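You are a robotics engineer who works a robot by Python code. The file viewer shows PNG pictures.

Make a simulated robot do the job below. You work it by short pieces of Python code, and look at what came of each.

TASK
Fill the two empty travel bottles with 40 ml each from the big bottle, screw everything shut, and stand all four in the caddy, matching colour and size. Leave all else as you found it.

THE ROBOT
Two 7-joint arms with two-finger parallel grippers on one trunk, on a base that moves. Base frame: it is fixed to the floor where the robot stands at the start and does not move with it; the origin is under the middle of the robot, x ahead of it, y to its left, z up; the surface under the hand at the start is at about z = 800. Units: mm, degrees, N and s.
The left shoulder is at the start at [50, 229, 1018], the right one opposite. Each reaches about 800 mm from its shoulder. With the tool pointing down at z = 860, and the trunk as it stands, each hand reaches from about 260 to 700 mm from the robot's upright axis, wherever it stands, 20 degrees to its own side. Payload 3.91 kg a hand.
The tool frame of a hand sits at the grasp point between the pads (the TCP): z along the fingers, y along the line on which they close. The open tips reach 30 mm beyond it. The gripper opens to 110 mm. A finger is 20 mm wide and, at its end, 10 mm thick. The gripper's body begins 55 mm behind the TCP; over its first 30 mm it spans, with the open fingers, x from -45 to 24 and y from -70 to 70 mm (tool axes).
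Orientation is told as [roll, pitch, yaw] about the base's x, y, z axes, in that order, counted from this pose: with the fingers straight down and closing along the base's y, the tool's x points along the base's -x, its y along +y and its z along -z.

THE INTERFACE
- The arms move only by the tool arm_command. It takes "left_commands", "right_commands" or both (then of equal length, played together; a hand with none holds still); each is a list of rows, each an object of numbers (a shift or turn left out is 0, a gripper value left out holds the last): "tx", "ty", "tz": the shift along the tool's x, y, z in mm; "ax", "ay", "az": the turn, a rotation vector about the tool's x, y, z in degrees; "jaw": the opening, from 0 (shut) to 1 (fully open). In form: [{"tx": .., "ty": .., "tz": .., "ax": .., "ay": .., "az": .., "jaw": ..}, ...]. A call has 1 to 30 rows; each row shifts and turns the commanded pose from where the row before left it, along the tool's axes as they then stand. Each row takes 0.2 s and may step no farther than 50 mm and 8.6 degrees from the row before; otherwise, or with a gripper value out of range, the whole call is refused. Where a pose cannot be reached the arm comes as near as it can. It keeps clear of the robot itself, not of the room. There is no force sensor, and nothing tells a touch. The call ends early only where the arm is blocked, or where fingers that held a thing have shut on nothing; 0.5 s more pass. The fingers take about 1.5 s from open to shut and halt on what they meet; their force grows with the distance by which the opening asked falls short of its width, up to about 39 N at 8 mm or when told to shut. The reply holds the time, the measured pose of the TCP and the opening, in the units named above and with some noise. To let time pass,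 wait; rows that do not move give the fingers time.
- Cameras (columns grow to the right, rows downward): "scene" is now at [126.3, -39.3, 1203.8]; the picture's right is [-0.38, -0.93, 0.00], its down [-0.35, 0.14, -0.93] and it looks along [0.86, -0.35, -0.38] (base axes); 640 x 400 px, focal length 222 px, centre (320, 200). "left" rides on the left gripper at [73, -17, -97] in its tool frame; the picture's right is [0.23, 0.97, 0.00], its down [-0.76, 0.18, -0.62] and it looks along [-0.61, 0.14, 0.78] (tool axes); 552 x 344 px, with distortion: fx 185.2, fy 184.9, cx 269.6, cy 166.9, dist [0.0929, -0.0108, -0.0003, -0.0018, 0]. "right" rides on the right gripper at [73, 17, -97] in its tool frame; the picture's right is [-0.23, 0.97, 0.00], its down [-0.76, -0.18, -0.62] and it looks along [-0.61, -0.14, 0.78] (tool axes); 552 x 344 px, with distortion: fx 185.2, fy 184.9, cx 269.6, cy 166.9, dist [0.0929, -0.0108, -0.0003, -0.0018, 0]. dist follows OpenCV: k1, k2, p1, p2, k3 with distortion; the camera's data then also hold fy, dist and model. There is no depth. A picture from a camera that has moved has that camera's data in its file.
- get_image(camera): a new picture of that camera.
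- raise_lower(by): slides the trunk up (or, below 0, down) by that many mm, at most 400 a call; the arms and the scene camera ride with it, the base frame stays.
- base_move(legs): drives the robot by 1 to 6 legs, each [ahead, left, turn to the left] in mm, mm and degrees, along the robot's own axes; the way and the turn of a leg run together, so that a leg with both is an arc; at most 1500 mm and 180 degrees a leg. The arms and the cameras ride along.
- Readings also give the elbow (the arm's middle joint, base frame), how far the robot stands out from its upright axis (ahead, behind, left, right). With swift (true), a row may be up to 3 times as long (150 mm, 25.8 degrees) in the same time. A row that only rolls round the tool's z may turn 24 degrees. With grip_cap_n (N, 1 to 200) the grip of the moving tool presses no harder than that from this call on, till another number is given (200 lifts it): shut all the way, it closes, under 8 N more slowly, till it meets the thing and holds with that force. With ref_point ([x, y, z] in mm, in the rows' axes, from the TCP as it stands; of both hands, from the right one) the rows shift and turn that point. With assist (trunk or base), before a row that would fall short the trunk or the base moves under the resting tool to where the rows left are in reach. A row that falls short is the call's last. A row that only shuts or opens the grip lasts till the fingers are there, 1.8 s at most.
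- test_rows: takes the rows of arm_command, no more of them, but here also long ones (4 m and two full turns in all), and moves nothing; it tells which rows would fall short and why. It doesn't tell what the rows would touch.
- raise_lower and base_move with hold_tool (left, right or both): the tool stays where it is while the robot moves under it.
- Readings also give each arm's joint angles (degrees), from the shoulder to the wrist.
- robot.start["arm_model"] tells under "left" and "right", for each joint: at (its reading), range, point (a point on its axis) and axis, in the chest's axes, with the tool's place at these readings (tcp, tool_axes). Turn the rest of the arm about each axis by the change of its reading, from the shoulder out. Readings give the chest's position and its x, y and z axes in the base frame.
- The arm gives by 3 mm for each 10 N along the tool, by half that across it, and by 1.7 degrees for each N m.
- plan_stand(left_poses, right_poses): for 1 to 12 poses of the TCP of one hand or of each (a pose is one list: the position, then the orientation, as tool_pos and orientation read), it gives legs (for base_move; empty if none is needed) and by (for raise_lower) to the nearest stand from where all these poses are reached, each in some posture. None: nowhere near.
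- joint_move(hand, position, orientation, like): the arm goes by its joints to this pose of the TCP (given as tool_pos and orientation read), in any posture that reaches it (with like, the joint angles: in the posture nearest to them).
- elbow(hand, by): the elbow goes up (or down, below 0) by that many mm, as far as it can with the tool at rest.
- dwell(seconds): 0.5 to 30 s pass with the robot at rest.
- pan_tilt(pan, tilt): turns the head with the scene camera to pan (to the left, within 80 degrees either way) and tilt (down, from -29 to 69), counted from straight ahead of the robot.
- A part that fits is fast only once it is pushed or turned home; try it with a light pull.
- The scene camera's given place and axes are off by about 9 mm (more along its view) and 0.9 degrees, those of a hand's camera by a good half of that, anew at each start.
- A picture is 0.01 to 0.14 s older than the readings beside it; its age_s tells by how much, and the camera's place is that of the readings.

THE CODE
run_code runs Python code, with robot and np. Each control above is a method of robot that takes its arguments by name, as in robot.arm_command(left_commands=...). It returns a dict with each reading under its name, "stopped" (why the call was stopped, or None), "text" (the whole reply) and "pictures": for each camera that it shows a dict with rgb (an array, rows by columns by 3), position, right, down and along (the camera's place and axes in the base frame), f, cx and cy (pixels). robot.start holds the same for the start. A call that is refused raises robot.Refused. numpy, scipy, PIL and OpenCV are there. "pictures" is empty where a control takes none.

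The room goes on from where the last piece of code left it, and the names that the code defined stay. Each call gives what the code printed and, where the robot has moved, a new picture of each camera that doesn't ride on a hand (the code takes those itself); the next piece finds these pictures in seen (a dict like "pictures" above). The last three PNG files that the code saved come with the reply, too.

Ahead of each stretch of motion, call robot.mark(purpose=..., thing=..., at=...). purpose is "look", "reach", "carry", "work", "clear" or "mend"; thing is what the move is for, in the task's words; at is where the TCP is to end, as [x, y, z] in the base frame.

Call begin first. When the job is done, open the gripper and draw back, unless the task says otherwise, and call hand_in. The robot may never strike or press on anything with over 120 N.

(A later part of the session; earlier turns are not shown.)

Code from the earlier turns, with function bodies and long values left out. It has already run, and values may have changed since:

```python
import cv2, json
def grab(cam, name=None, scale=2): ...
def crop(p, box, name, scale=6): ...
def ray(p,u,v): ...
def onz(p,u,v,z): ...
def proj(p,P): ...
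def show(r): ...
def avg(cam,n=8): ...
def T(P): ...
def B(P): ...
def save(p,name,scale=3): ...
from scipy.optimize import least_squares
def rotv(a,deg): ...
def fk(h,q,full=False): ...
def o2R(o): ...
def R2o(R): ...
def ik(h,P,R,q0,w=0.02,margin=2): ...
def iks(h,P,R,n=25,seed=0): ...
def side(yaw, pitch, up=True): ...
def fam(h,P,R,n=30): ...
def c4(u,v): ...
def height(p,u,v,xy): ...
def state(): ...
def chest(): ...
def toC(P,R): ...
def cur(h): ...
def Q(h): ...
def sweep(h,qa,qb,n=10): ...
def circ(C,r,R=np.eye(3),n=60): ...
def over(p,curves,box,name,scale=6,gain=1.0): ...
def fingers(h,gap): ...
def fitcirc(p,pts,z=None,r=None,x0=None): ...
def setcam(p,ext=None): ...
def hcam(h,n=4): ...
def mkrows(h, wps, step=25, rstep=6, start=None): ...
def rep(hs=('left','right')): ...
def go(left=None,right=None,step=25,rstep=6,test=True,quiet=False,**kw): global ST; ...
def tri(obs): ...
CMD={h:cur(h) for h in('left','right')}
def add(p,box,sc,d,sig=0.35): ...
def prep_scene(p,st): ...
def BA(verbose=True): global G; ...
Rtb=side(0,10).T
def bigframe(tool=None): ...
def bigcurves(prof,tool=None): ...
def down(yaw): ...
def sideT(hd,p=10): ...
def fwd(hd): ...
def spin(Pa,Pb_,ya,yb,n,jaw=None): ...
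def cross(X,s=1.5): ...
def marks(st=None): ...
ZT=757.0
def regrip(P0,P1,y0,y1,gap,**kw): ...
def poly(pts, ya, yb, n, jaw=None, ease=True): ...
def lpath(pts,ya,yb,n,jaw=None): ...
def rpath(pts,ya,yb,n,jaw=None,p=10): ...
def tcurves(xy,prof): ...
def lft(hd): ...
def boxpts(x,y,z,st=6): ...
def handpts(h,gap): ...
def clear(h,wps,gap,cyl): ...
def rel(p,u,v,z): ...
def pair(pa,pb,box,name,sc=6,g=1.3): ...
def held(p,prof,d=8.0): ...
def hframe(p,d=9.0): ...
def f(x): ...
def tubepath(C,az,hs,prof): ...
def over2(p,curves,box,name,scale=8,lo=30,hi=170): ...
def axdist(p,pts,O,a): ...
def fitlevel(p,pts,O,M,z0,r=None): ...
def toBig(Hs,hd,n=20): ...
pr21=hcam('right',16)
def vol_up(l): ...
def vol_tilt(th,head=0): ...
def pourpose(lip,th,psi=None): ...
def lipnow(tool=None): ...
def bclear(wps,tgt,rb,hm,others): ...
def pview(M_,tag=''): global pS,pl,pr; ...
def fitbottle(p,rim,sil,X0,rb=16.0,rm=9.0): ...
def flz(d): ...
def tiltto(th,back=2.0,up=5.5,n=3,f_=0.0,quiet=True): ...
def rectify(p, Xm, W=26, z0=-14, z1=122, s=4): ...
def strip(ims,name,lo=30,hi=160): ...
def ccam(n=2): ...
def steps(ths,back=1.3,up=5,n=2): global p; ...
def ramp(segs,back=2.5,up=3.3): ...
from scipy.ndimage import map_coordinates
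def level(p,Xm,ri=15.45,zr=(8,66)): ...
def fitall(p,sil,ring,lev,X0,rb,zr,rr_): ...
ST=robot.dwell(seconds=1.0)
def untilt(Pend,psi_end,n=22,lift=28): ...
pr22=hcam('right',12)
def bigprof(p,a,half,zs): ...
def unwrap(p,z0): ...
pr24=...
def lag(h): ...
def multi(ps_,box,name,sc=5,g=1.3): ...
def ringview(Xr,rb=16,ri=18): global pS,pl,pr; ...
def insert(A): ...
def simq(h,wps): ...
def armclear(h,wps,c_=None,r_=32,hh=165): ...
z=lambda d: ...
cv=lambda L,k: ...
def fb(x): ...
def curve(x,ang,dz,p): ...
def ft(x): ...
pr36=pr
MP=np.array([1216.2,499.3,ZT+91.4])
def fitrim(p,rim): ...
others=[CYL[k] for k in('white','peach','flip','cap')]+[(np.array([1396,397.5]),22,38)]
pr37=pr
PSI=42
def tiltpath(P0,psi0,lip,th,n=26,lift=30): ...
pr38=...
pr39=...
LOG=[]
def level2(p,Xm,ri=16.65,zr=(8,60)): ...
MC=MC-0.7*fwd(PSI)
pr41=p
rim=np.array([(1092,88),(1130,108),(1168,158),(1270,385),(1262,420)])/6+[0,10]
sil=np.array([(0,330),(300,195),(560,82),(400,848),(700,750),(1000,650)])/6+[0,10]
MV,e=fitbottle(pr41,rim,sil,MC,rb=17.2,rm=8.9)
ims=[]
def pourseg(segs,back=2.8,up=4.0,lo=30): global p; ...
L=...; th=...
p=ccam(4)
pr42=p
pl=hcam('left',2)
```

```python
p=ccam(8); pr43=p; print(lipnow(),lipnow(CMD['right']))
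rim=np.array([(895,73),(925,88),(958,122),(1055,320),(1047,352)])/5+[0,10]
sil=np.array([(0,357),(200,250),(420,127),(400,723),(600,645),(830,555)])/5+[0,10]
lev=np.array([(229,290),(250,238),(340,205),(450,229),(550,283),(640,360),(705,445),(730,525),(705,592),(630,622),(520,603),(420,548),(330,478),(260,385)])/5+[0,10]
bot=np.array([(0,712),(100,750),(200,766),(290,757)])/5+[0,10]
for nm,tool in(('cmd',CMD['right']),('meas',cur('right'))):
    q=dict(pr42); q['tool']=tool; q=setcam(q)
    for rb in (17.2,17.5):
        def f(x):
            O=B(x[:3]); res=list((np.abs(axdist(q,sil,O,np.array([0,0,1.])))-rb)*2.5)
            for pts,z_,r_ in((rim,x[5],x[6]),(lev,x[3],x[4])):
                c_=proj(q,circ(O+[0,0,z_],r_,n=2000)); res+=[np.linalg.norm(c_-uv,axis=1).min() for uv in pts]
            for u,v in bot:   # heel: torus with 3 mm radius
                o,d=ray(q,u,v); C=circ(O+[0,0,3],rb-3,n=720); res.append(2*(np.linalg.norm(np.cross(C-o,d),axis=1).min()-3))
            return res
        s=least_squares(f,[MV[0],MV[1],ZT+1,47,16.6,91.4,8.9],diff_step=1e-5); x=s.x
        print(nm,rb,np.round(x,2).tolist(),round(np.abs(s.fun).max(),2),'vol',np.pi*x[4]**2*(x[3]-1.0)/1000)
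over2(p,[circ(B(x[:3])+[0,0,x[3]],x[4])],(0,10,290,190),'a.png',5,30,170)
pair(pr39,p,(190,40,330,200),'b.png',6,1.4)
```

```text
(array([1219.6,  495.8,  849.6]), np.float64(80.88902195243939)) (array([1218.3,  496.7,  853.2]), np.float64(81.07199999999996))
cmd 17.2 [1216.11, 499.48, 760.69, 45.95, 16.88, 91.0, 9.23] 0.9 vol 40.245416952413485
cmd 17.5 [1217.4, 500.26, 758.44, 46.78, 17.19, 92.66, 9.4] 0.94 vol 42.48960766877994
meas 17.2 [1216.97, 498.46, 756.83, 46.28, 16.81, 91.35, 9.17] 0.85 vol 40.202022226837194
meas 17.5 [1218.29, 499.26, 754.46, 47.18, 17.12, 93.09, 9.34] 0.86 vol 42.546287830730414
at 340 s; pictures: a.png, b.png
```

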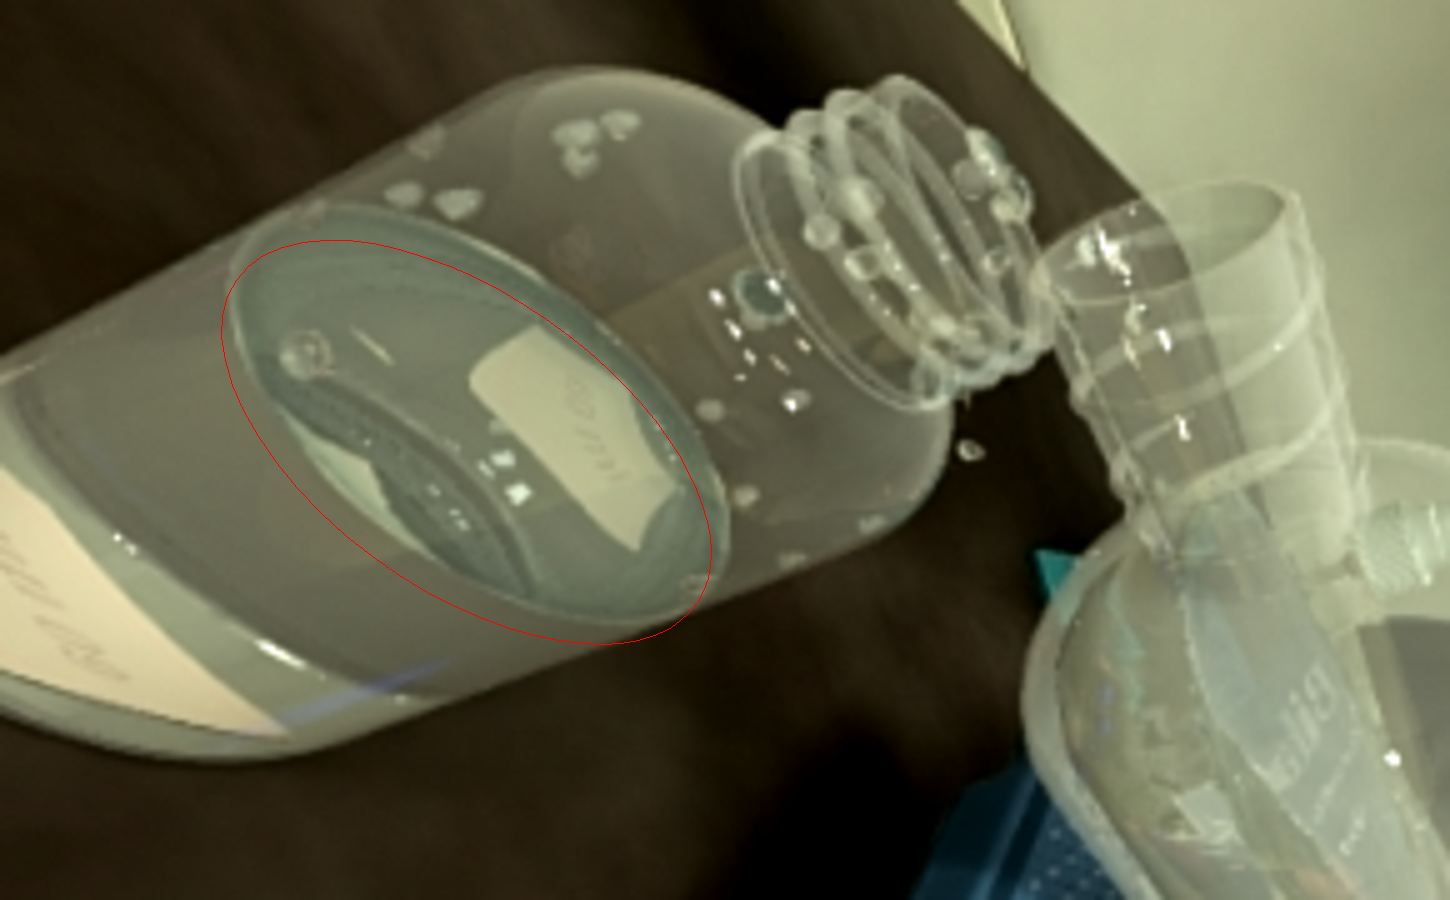

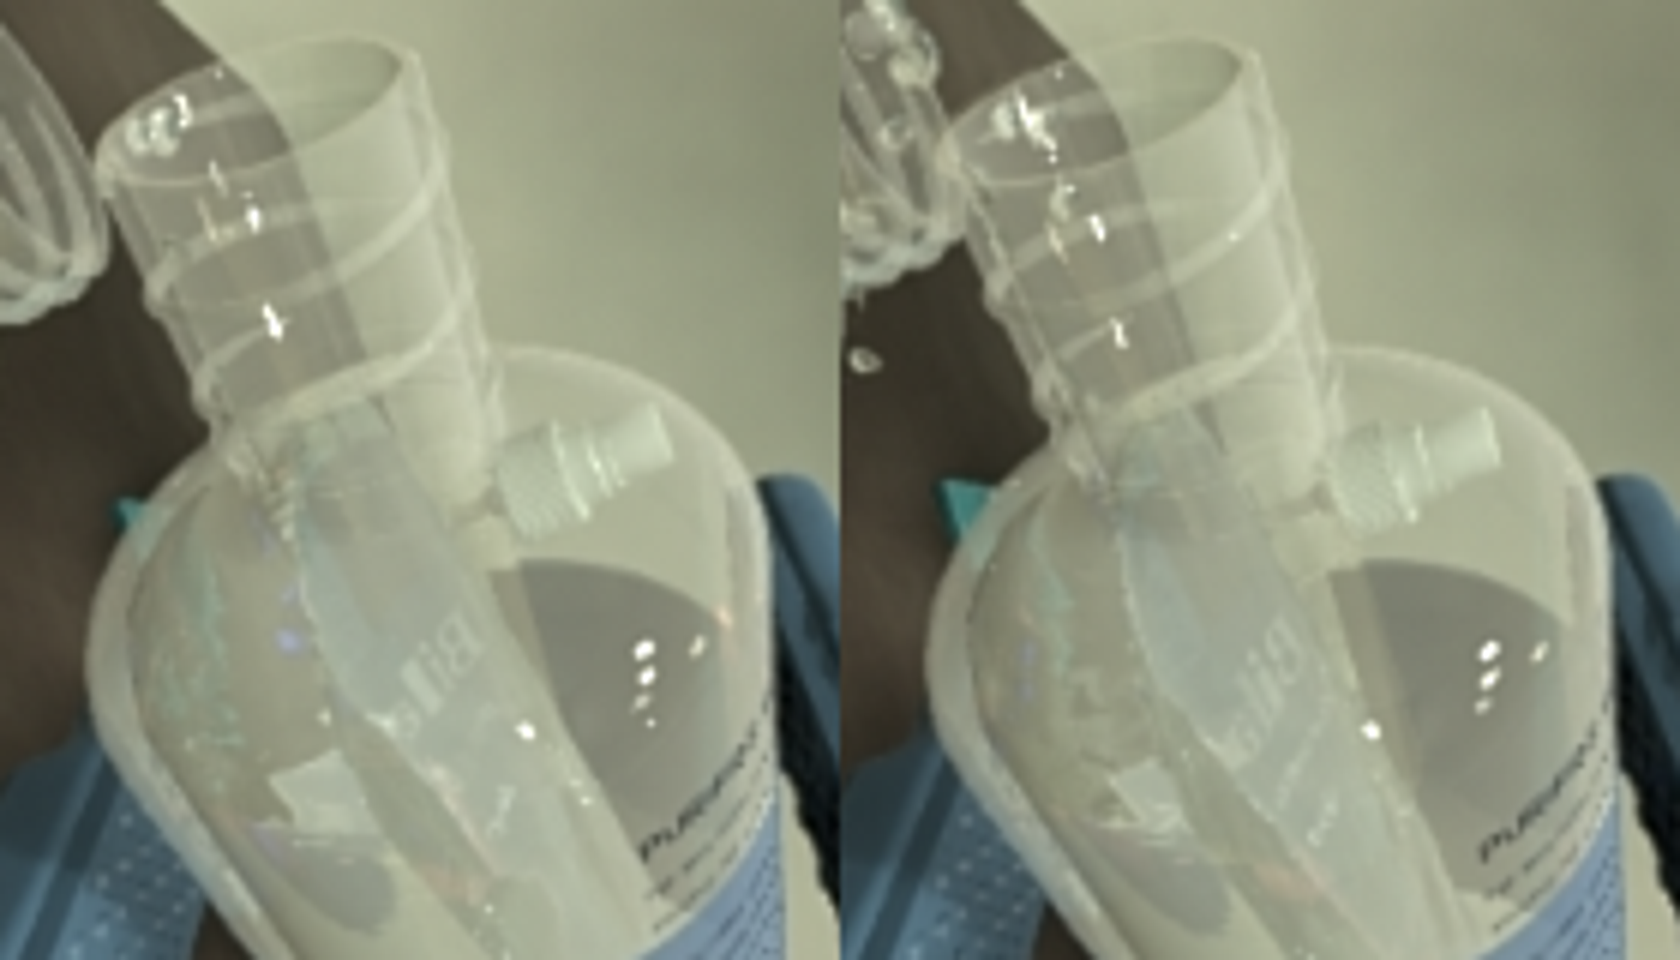

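```python
CMD['right']=cur('right'); MC=np.array([1216.8,498.7,848.3])
PG=np.array([1248.5,116.1,856.5])
wp=untilt(B(PG),40,n=26,lift=30)
bc=np.array(bclear(wp,MC,17.3,91.4,others)); print(bc.T)
if bc[:,2].min()>22 and bc[3:,1].min()>8:
    robot.mark(purpose='carry',thing='big bottle',at=B(PG).tolist())
    ok=go(right=wp); print(ok)
pr=hcam('right',8); pr44=pr; pl=hcam('left',4)
over(pr,bigcurves([(61.5,11.1),(-23.4,31.2)]),(100,0,460,260),'a.png',4,1.3)
over(pl,[circ(B(MP),9)],(230,0,380,130),'b.png',6,1.3)
strip([np.vstack([unwrap(pr37,-10.3),unwrap(pr,-23.4)])],'c.png',60,160)
```

```text
[[ 41  33  28  23  23  22  21  19  17  16  15  14  14  14  16  18  20  23
   25  26  27  27  26  24  21  18  13   8   4   0]
 [  2   3   8  13  19  25  33  42  55  69  86 105 125 146 168 189 210 229
  247 263 279 293 306 316 324 329 331 332 332 332]
 [ 37  35  33  32  33  35  38  42  44  49  56  50  42  35  32  31  35  40
   48  56  64  73  81  88  94  98 100 100 100 100]]
right T [1248.4  115.4  857.6] err [-0.1 -0.7  2.1] [-0.  -0.3  0.3] gap 62.9 q [ 71.2  73.4 -98.  128.5 -39.6 -18.7 -67.5] elb [ 939.5 -240.4  983.1]
True
at 347 s; pictures: scene, a.png, b.png, c.png
```

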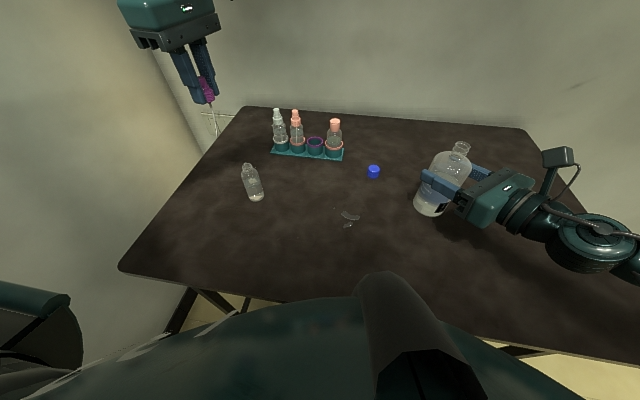

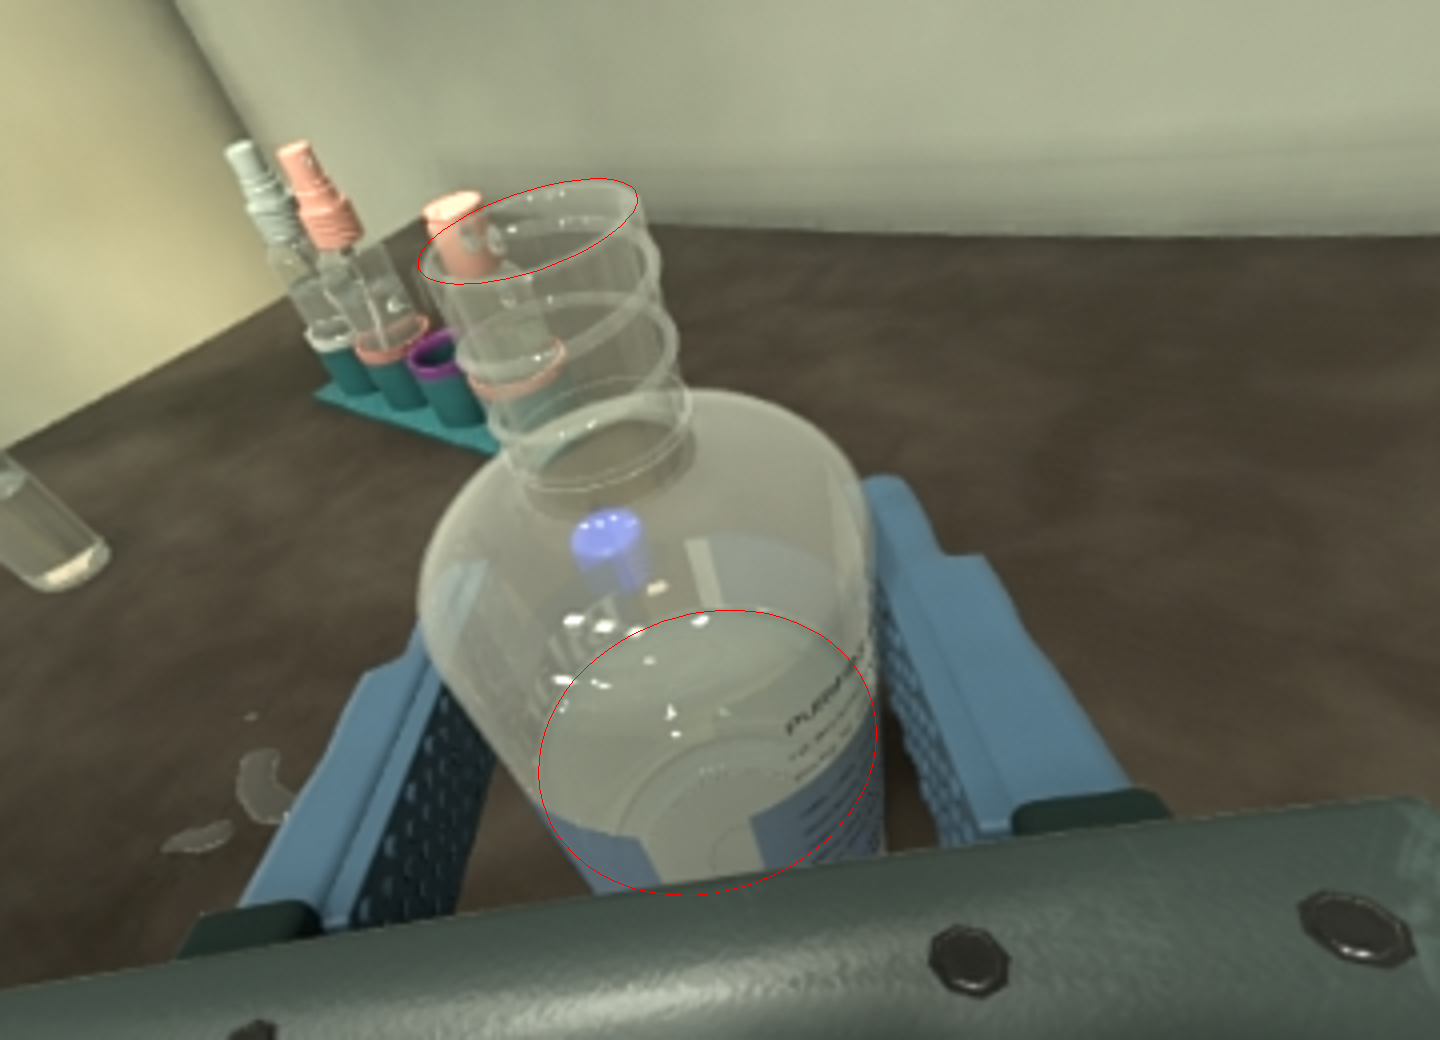

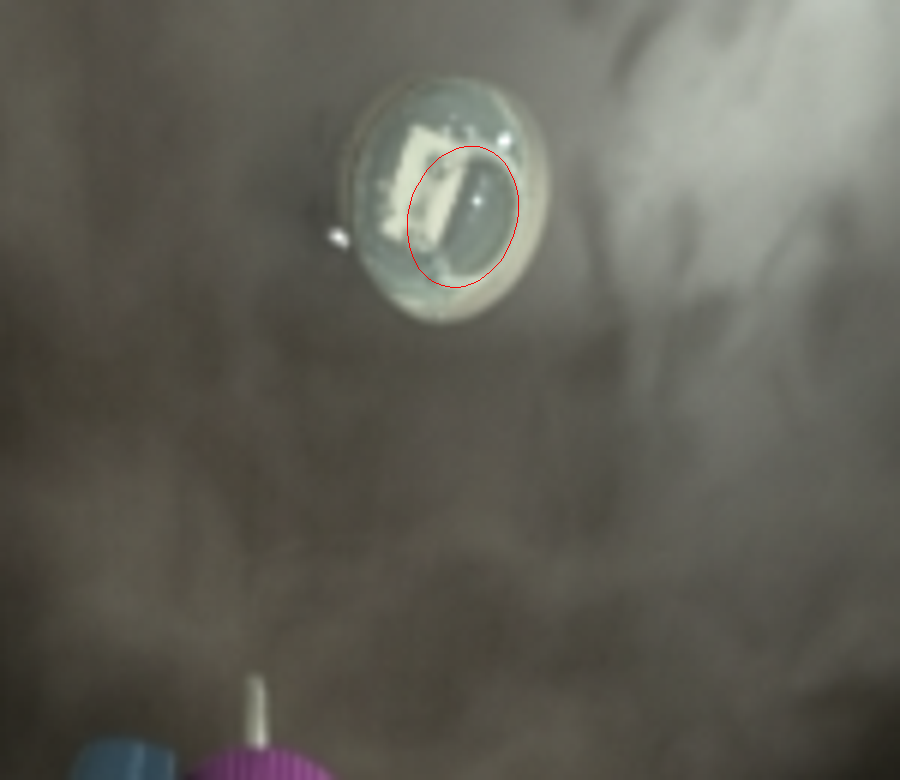

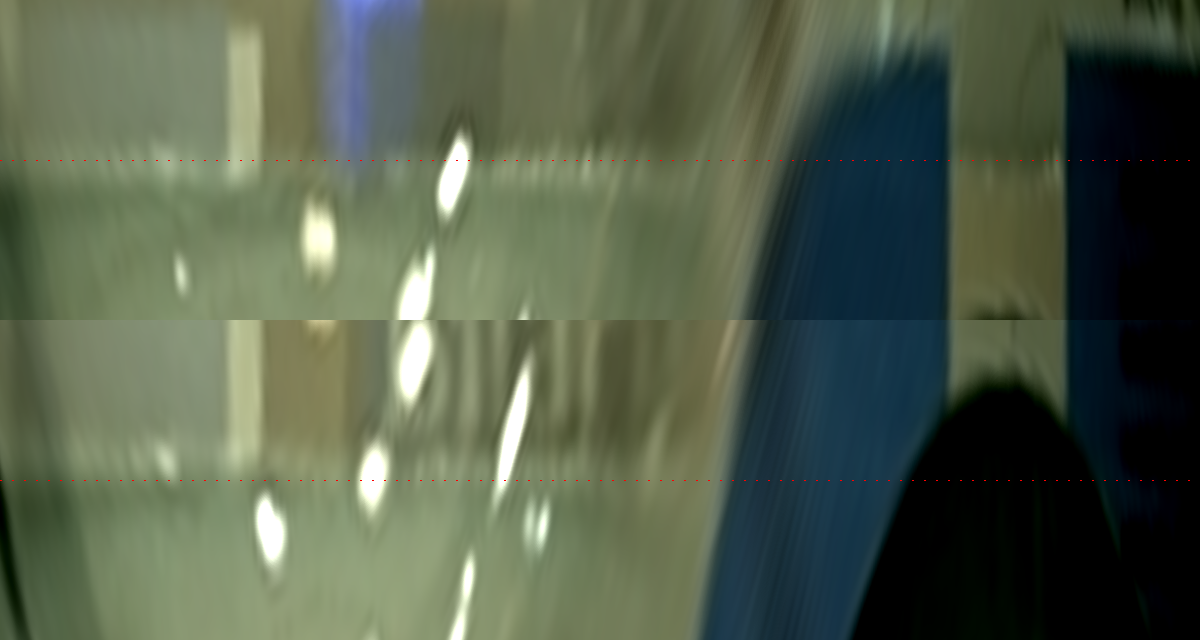

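```python
def unwrap2(p,z0,bo,H_=6,s=20,t0=-70,t1=110,r=31.2):
    P,R=p['tool']; M=R@Rtb; O=P+M@np.array(bo)
    t,z_=np.meshgrid(np.radians(np.arange(t0,t1,0.125)),np.arange(z0+H_,z0-H_,-1/s))
    X=np.stack([r*np.cos(t),r*np.sin(t),z_],-1).reshape(-1,3)@M.T+O
    uv=(proj(p,X)-0.5).reshape(*t.shape,2).astype(np.float32); im=cv2.remap(p['rgbf'].astype(np.float32),uv[...,0],uv[...,1],cv2.INTER_CUBIC)
    raw=im.copy(); im[H_*s,::12]=(255,0,0); im[H_*s,1::12]=(255,0,0); return im,raw
pr44=hcam('right',24)
L_=[(pr21,3.0,(5.8,0,0)),(pr22,-10.3,(5.8,0,0)),(pr37,-10.3,(6,0,-.5)),(pr44,-22.6,(6,0,-.5))]
U=[unwrap2(*a) for a in L_]
strip([np.vstack([u[0] for u in U])],'a.png',75,145)
for (p_,z0,_),(im,raw) in zip(L_,U):
    print(z0,T((p_['tool'][1]@Rtb)[:,2])*57.3,end=' ')
    for a,b in((200,420),(540,600),(780,860),(1080,1200)):
        v=raw[:,a:b].mean((1,2)); v=v-cv2.GaussianBlur(v[:,None],(1,0),sigmaX=1,sigmaY=25)[:,0]; k=v[60:180].argmax()+60; print(round(z0+6-k/20,2),end=' ')
    print()
multi([pr21,pr22],(200,110,330,235),'b.png',7,1.5); multi([pr37,pr44],(200,110,330,235),'c.png',7,1.5)
```

```text
3.0 [-0.1  0.1 57.3] 2.85 3.2 3.9 2.75 
-10.3 [-0.1  0.1 57.3] -10.4 -10.35 -10.5 -10.45 
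-10.3 [-0.3  0.2 57.3] -10.55 -10.55 -10.7 -10.8 
-22.6 [-0.3 -0.  57.3] -22.3 -25.55 -23.0 -22.9
at 347 s; pictures: a.png, b.png, c.png
```

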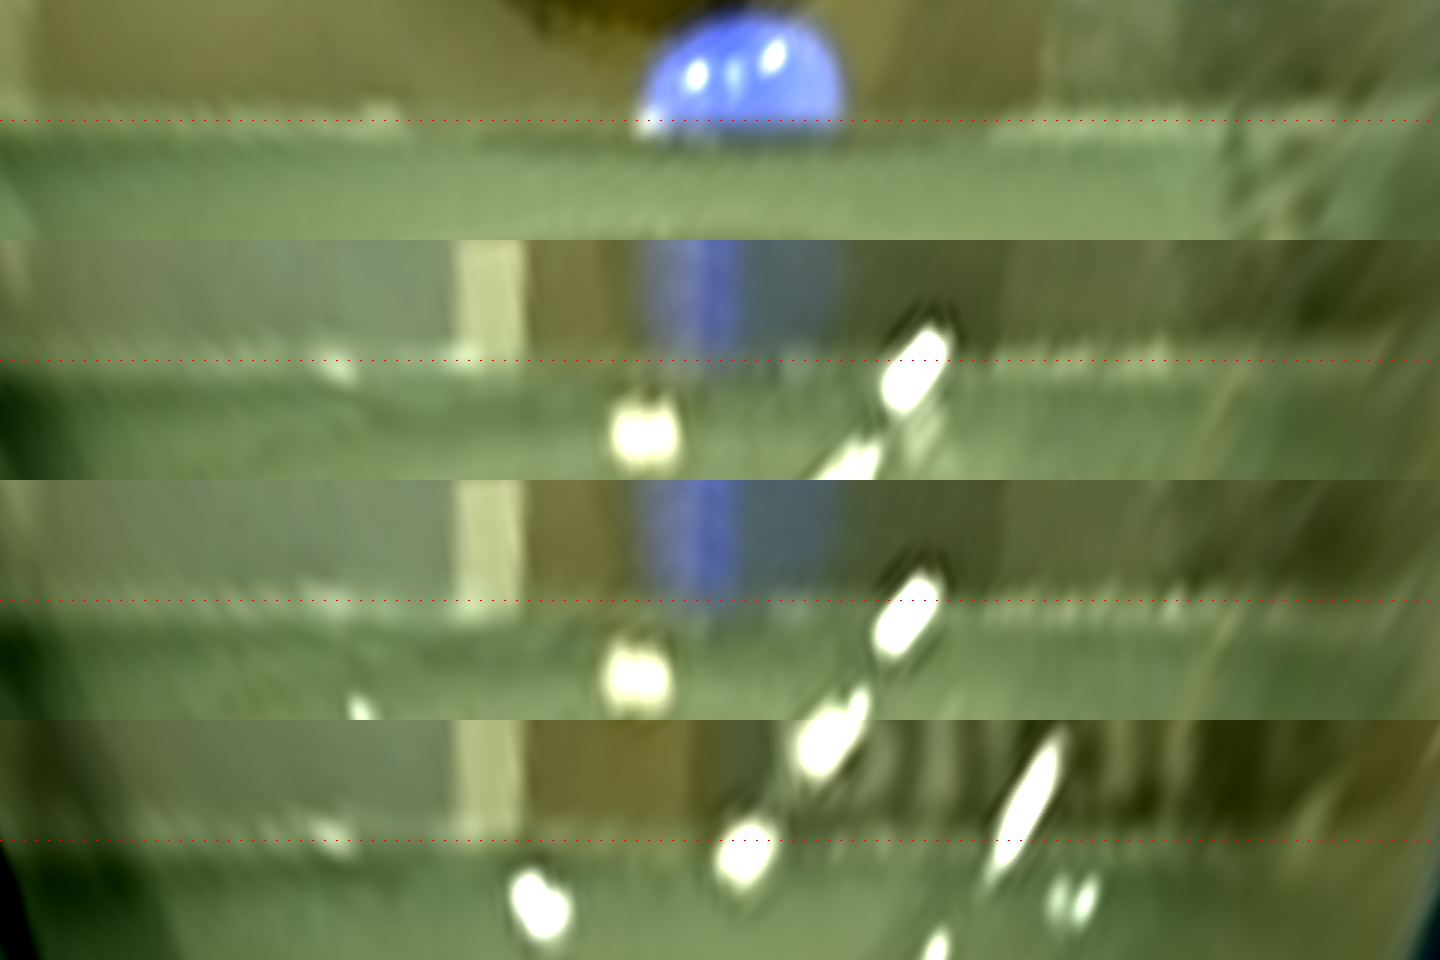

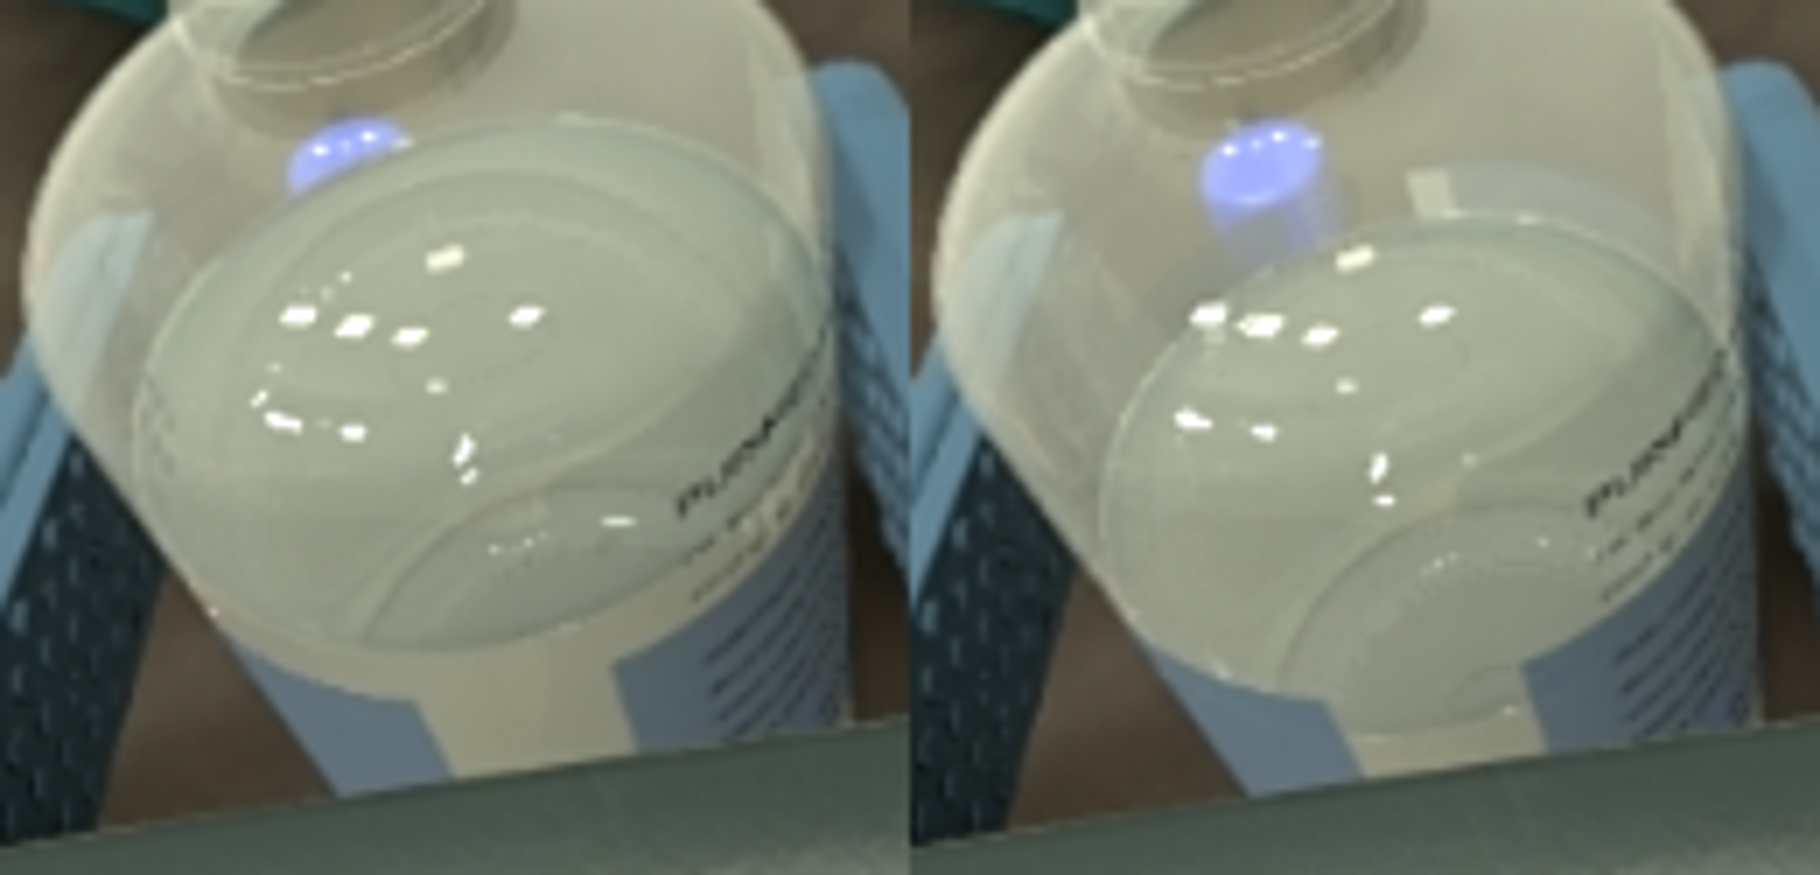

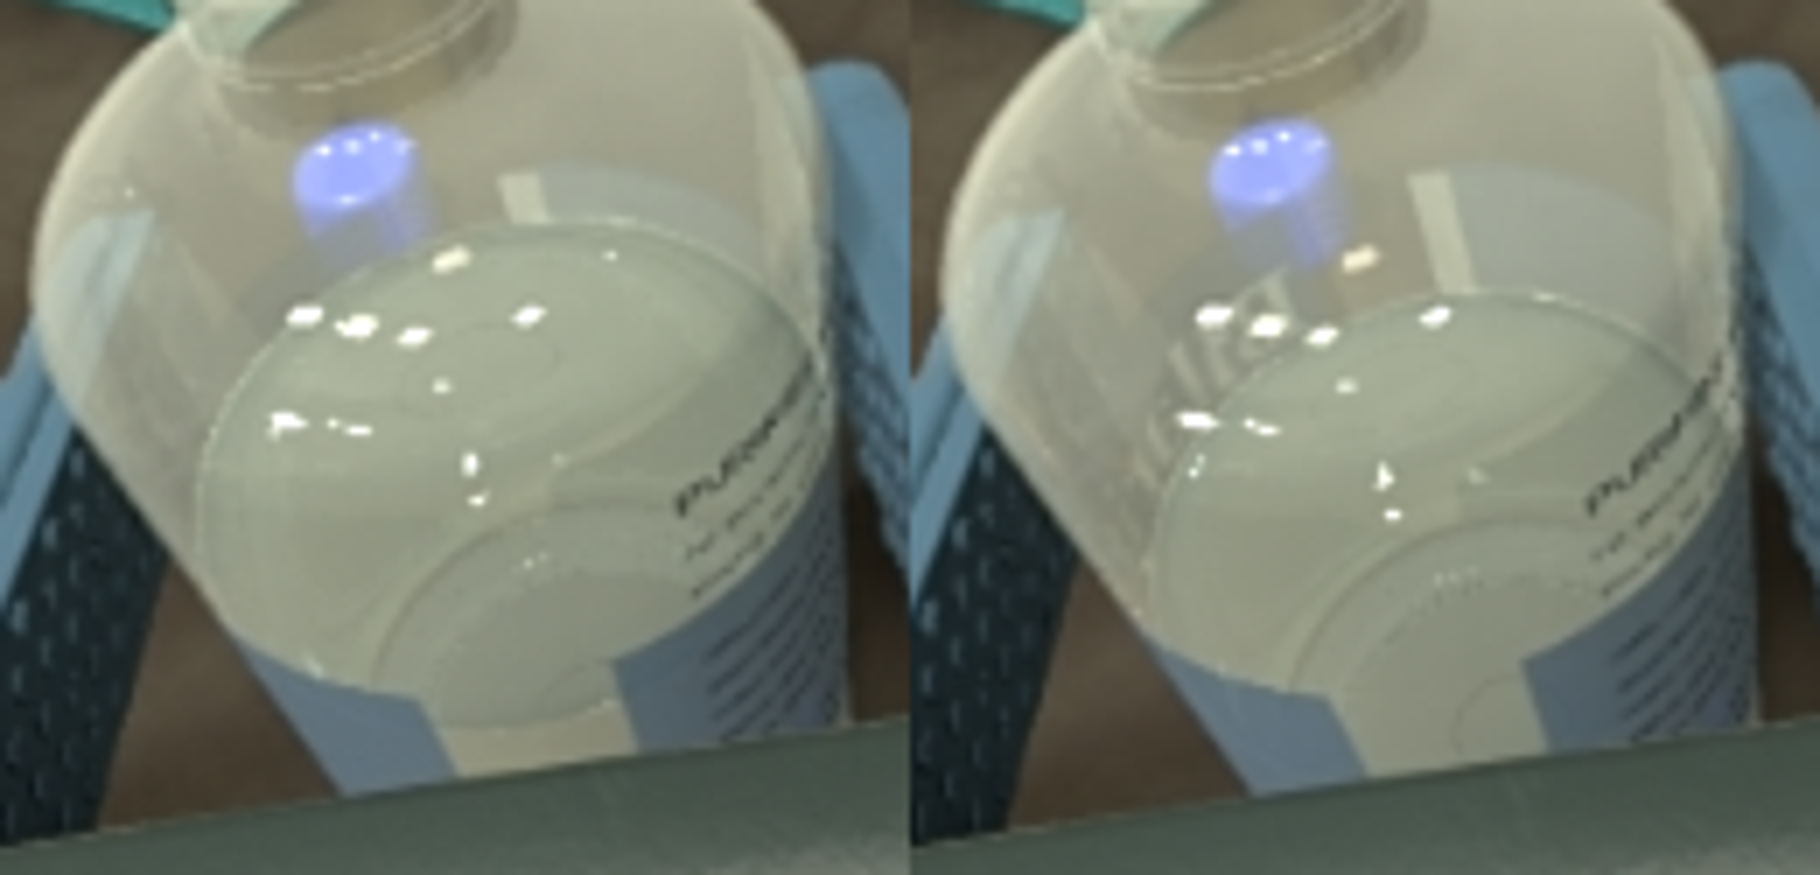

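```python
def edgefit(p,O,M,rb,zs,win=1.6):
    # sub-pixel silhouette points of an upright cylinder
    out=[]; im=p['rgbf']; c=M.T@(p['position']-O); d=np.hypot(c[0],c[1]); a0=np.arctan2(c[1],c[0])
    for sg,zz in zip((1,-1),zs):
        a=a0+sg*np.arccos(rb/d); rr=np.arange(rb-win,rb+win,0.02)
        for z_ in zz:
            Z=z_+np.linspace(-1.5,1.5,7)
            X=np.array([[O+M@np.array([r_*np.cos(a),r_*np.sin(a),q]) for r_ in rr] for q in Z]); uv=(proj(p,X.reshape(-1,3))-0.5).reshape(7,-1,2).astype(np.float32)
            v=np.stack([map_coordinates(im[...,k],[uv[...,1],uv[...,0]],order=3) for k in range(3)],-1).mean(0)
            g=np.linalg.norm(np.gradient(v,axis=0),axis=1); k=g.argmax(); out.append(uv[3,k]+0.5)
    return np.array(out)
res={}
for nm,p_,rb,O_,zs in(('big',pr44,31.8,(6,0,0),([-14,-10,-6,-2,2,6],[-50,-45,-40,18,21,24])),('white',pr24,16,(9,0,-45),([24,28,32,36,40],[58,61,64,67])),('purple',pr36,17.2,(8.2,.5,-45),([12,18,24,30,36],[6,8,56,59,62]))):
    P,R=p_['tool']; M=R@Rtb; O=P+M@np.array(O_); pts=edgefit(p_,O,M,rb,zs); gap=p_['gap']
    pts2=edgefit(p_,O,M,rb,zs[::-1])
    for tag,pp in(('A',pts),('B',pts2)):
        print(nm,tag,gap,np.round(axdist(p_,pp,O,M[:,2]),2).tolist())
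over2(LOG[1][1],[],(0,85,110,175),'a.png',12,60,150); over2(pr38,[],(0,105,110,195),'b.png',12,60,150); over2(LOG[2][1],[],(0,85,110,175),'c.png',12,60,150)
```

```text
big A 62.9 [-31.4, -31.46, -31.66, -31.24, -30.62, -30.86, 30.19, 31.62, 31.66, 31.58, 31.5, 31.3]
big B 62.9 [-31.84, -32.02, -32.08, -30.27, -30.9, -30.82, 30.82, 31.34, 31.48, 31.54, 31.56, 31.62]
white A 31.7 [-15.28, -16.34, -16.3, -15.6, -16.4, 15.9, 16.18, 16.08, 15.86]
white B 31.7 [-16.08, -16.06, -16.02, -16.14, 15.72, 15.78, 15.8, 17.52, 16.02]
purple A 33.4 [-18.18, -18.12, -16.9, -18.06, -18.06, 16.2, 16.26, 16.62, 16.6, 16.7]
purple B 33.4 [-16.76, -16.62, -17.64, -17.56, -17.62, 16.26, 16.2, 16.3, 16.46, 16.42]
at 347 s; pictures: a.png, b.png, c.png
```

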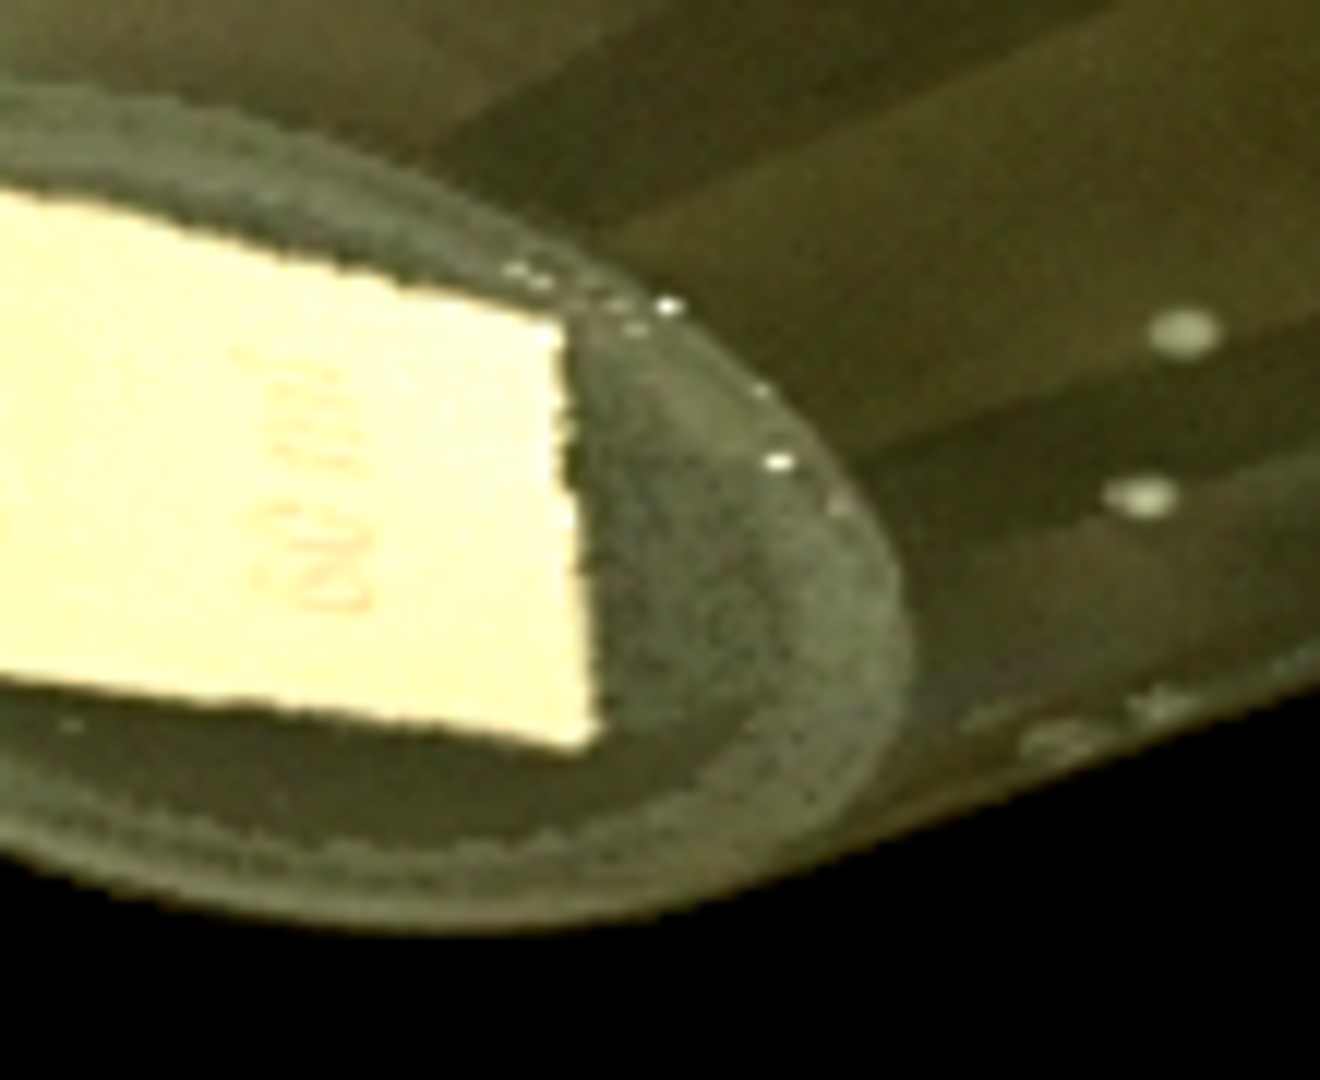

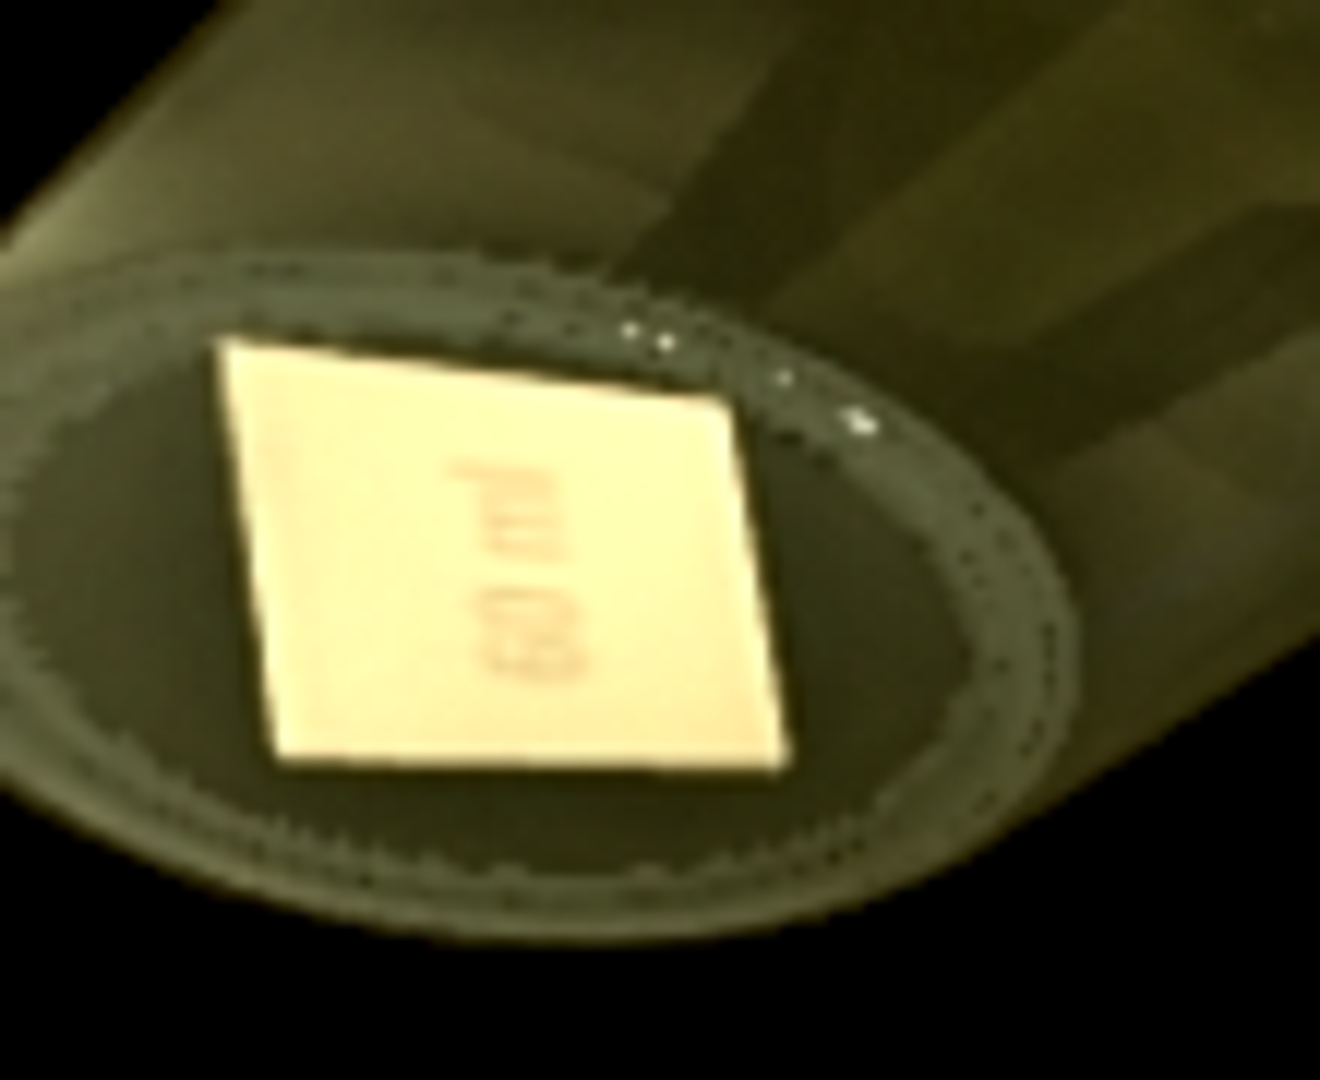

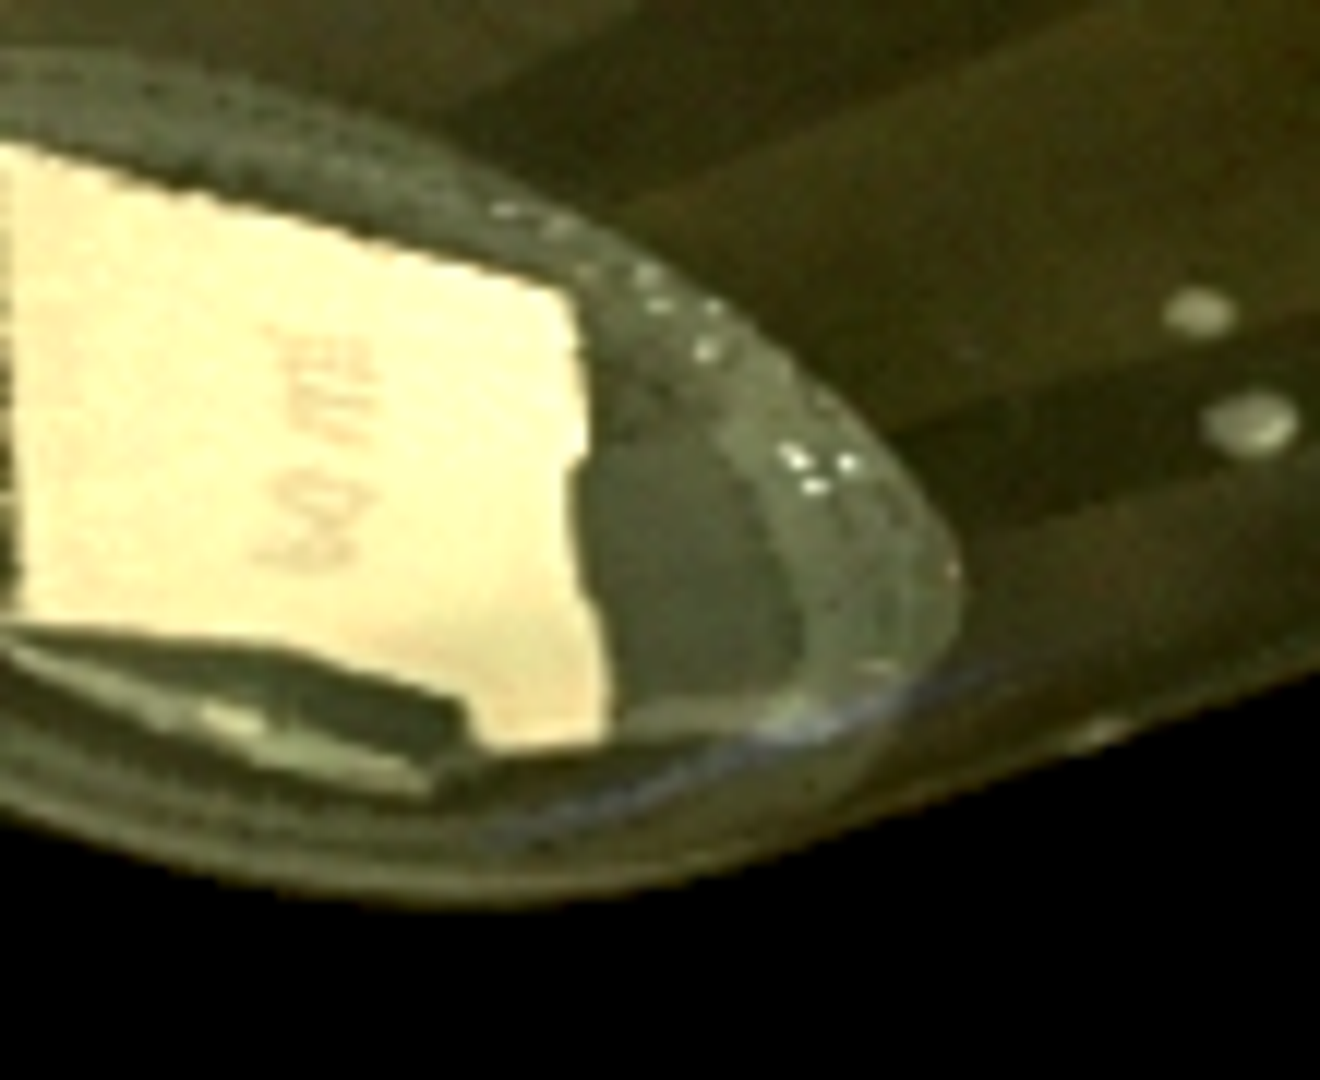

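```python
l1=MC-9*lft(PSI)+[0,0,13]
wp=tiltpath(B(PG),40,l1,75,28)
bc=np.array(bclear(wp,MC,17.3,91.4,others)); print(bc.min(0),max(np.linalg.norm([r_['ax'],r_['ay'],r_['az']]) for r_ in mkrows('right',wp)[0]))
if bc[:,2].min()>25 and bc[:,1].min()>10:
    robot.mark(purpose='mend',thing='big bottle, topping up the purple travel bottle',at=wp[-1][0].tolist())
    ok=go(right=wp); print(ok,lipnow(),lipnow(CMD['right']))
    pview(MP); p=ccam(8); pr45=p
    over(p,bigcurves([(61.5,11.1)],CMD['right'])+[circ(B(MC),9.1),circ(B([MC[0],MC[1],ZT+46.2]),16.8)],(0,10,290,210),'b.png',5,1.3)
```

```text
[ 7 12 31] 5.753797625184743
right T [1259.   443.   856.7] err [-0.7  0.9  0.6] [ 0.  0. -0.] gap 62.9 q [  91.7   -3.5 -121.1  101.7  -11.4  -74.6 -133.8] elb [1146.5   88.8 1021. ]
True (array([1222.2,  492.9,  861.9]), np.float64(74.96117446728773)) (array([1222.8,  492. ,  861.3]), np.float64(74.99999999999999))
at 353 s; pictures: scene, a.png, c.png, b.png
```

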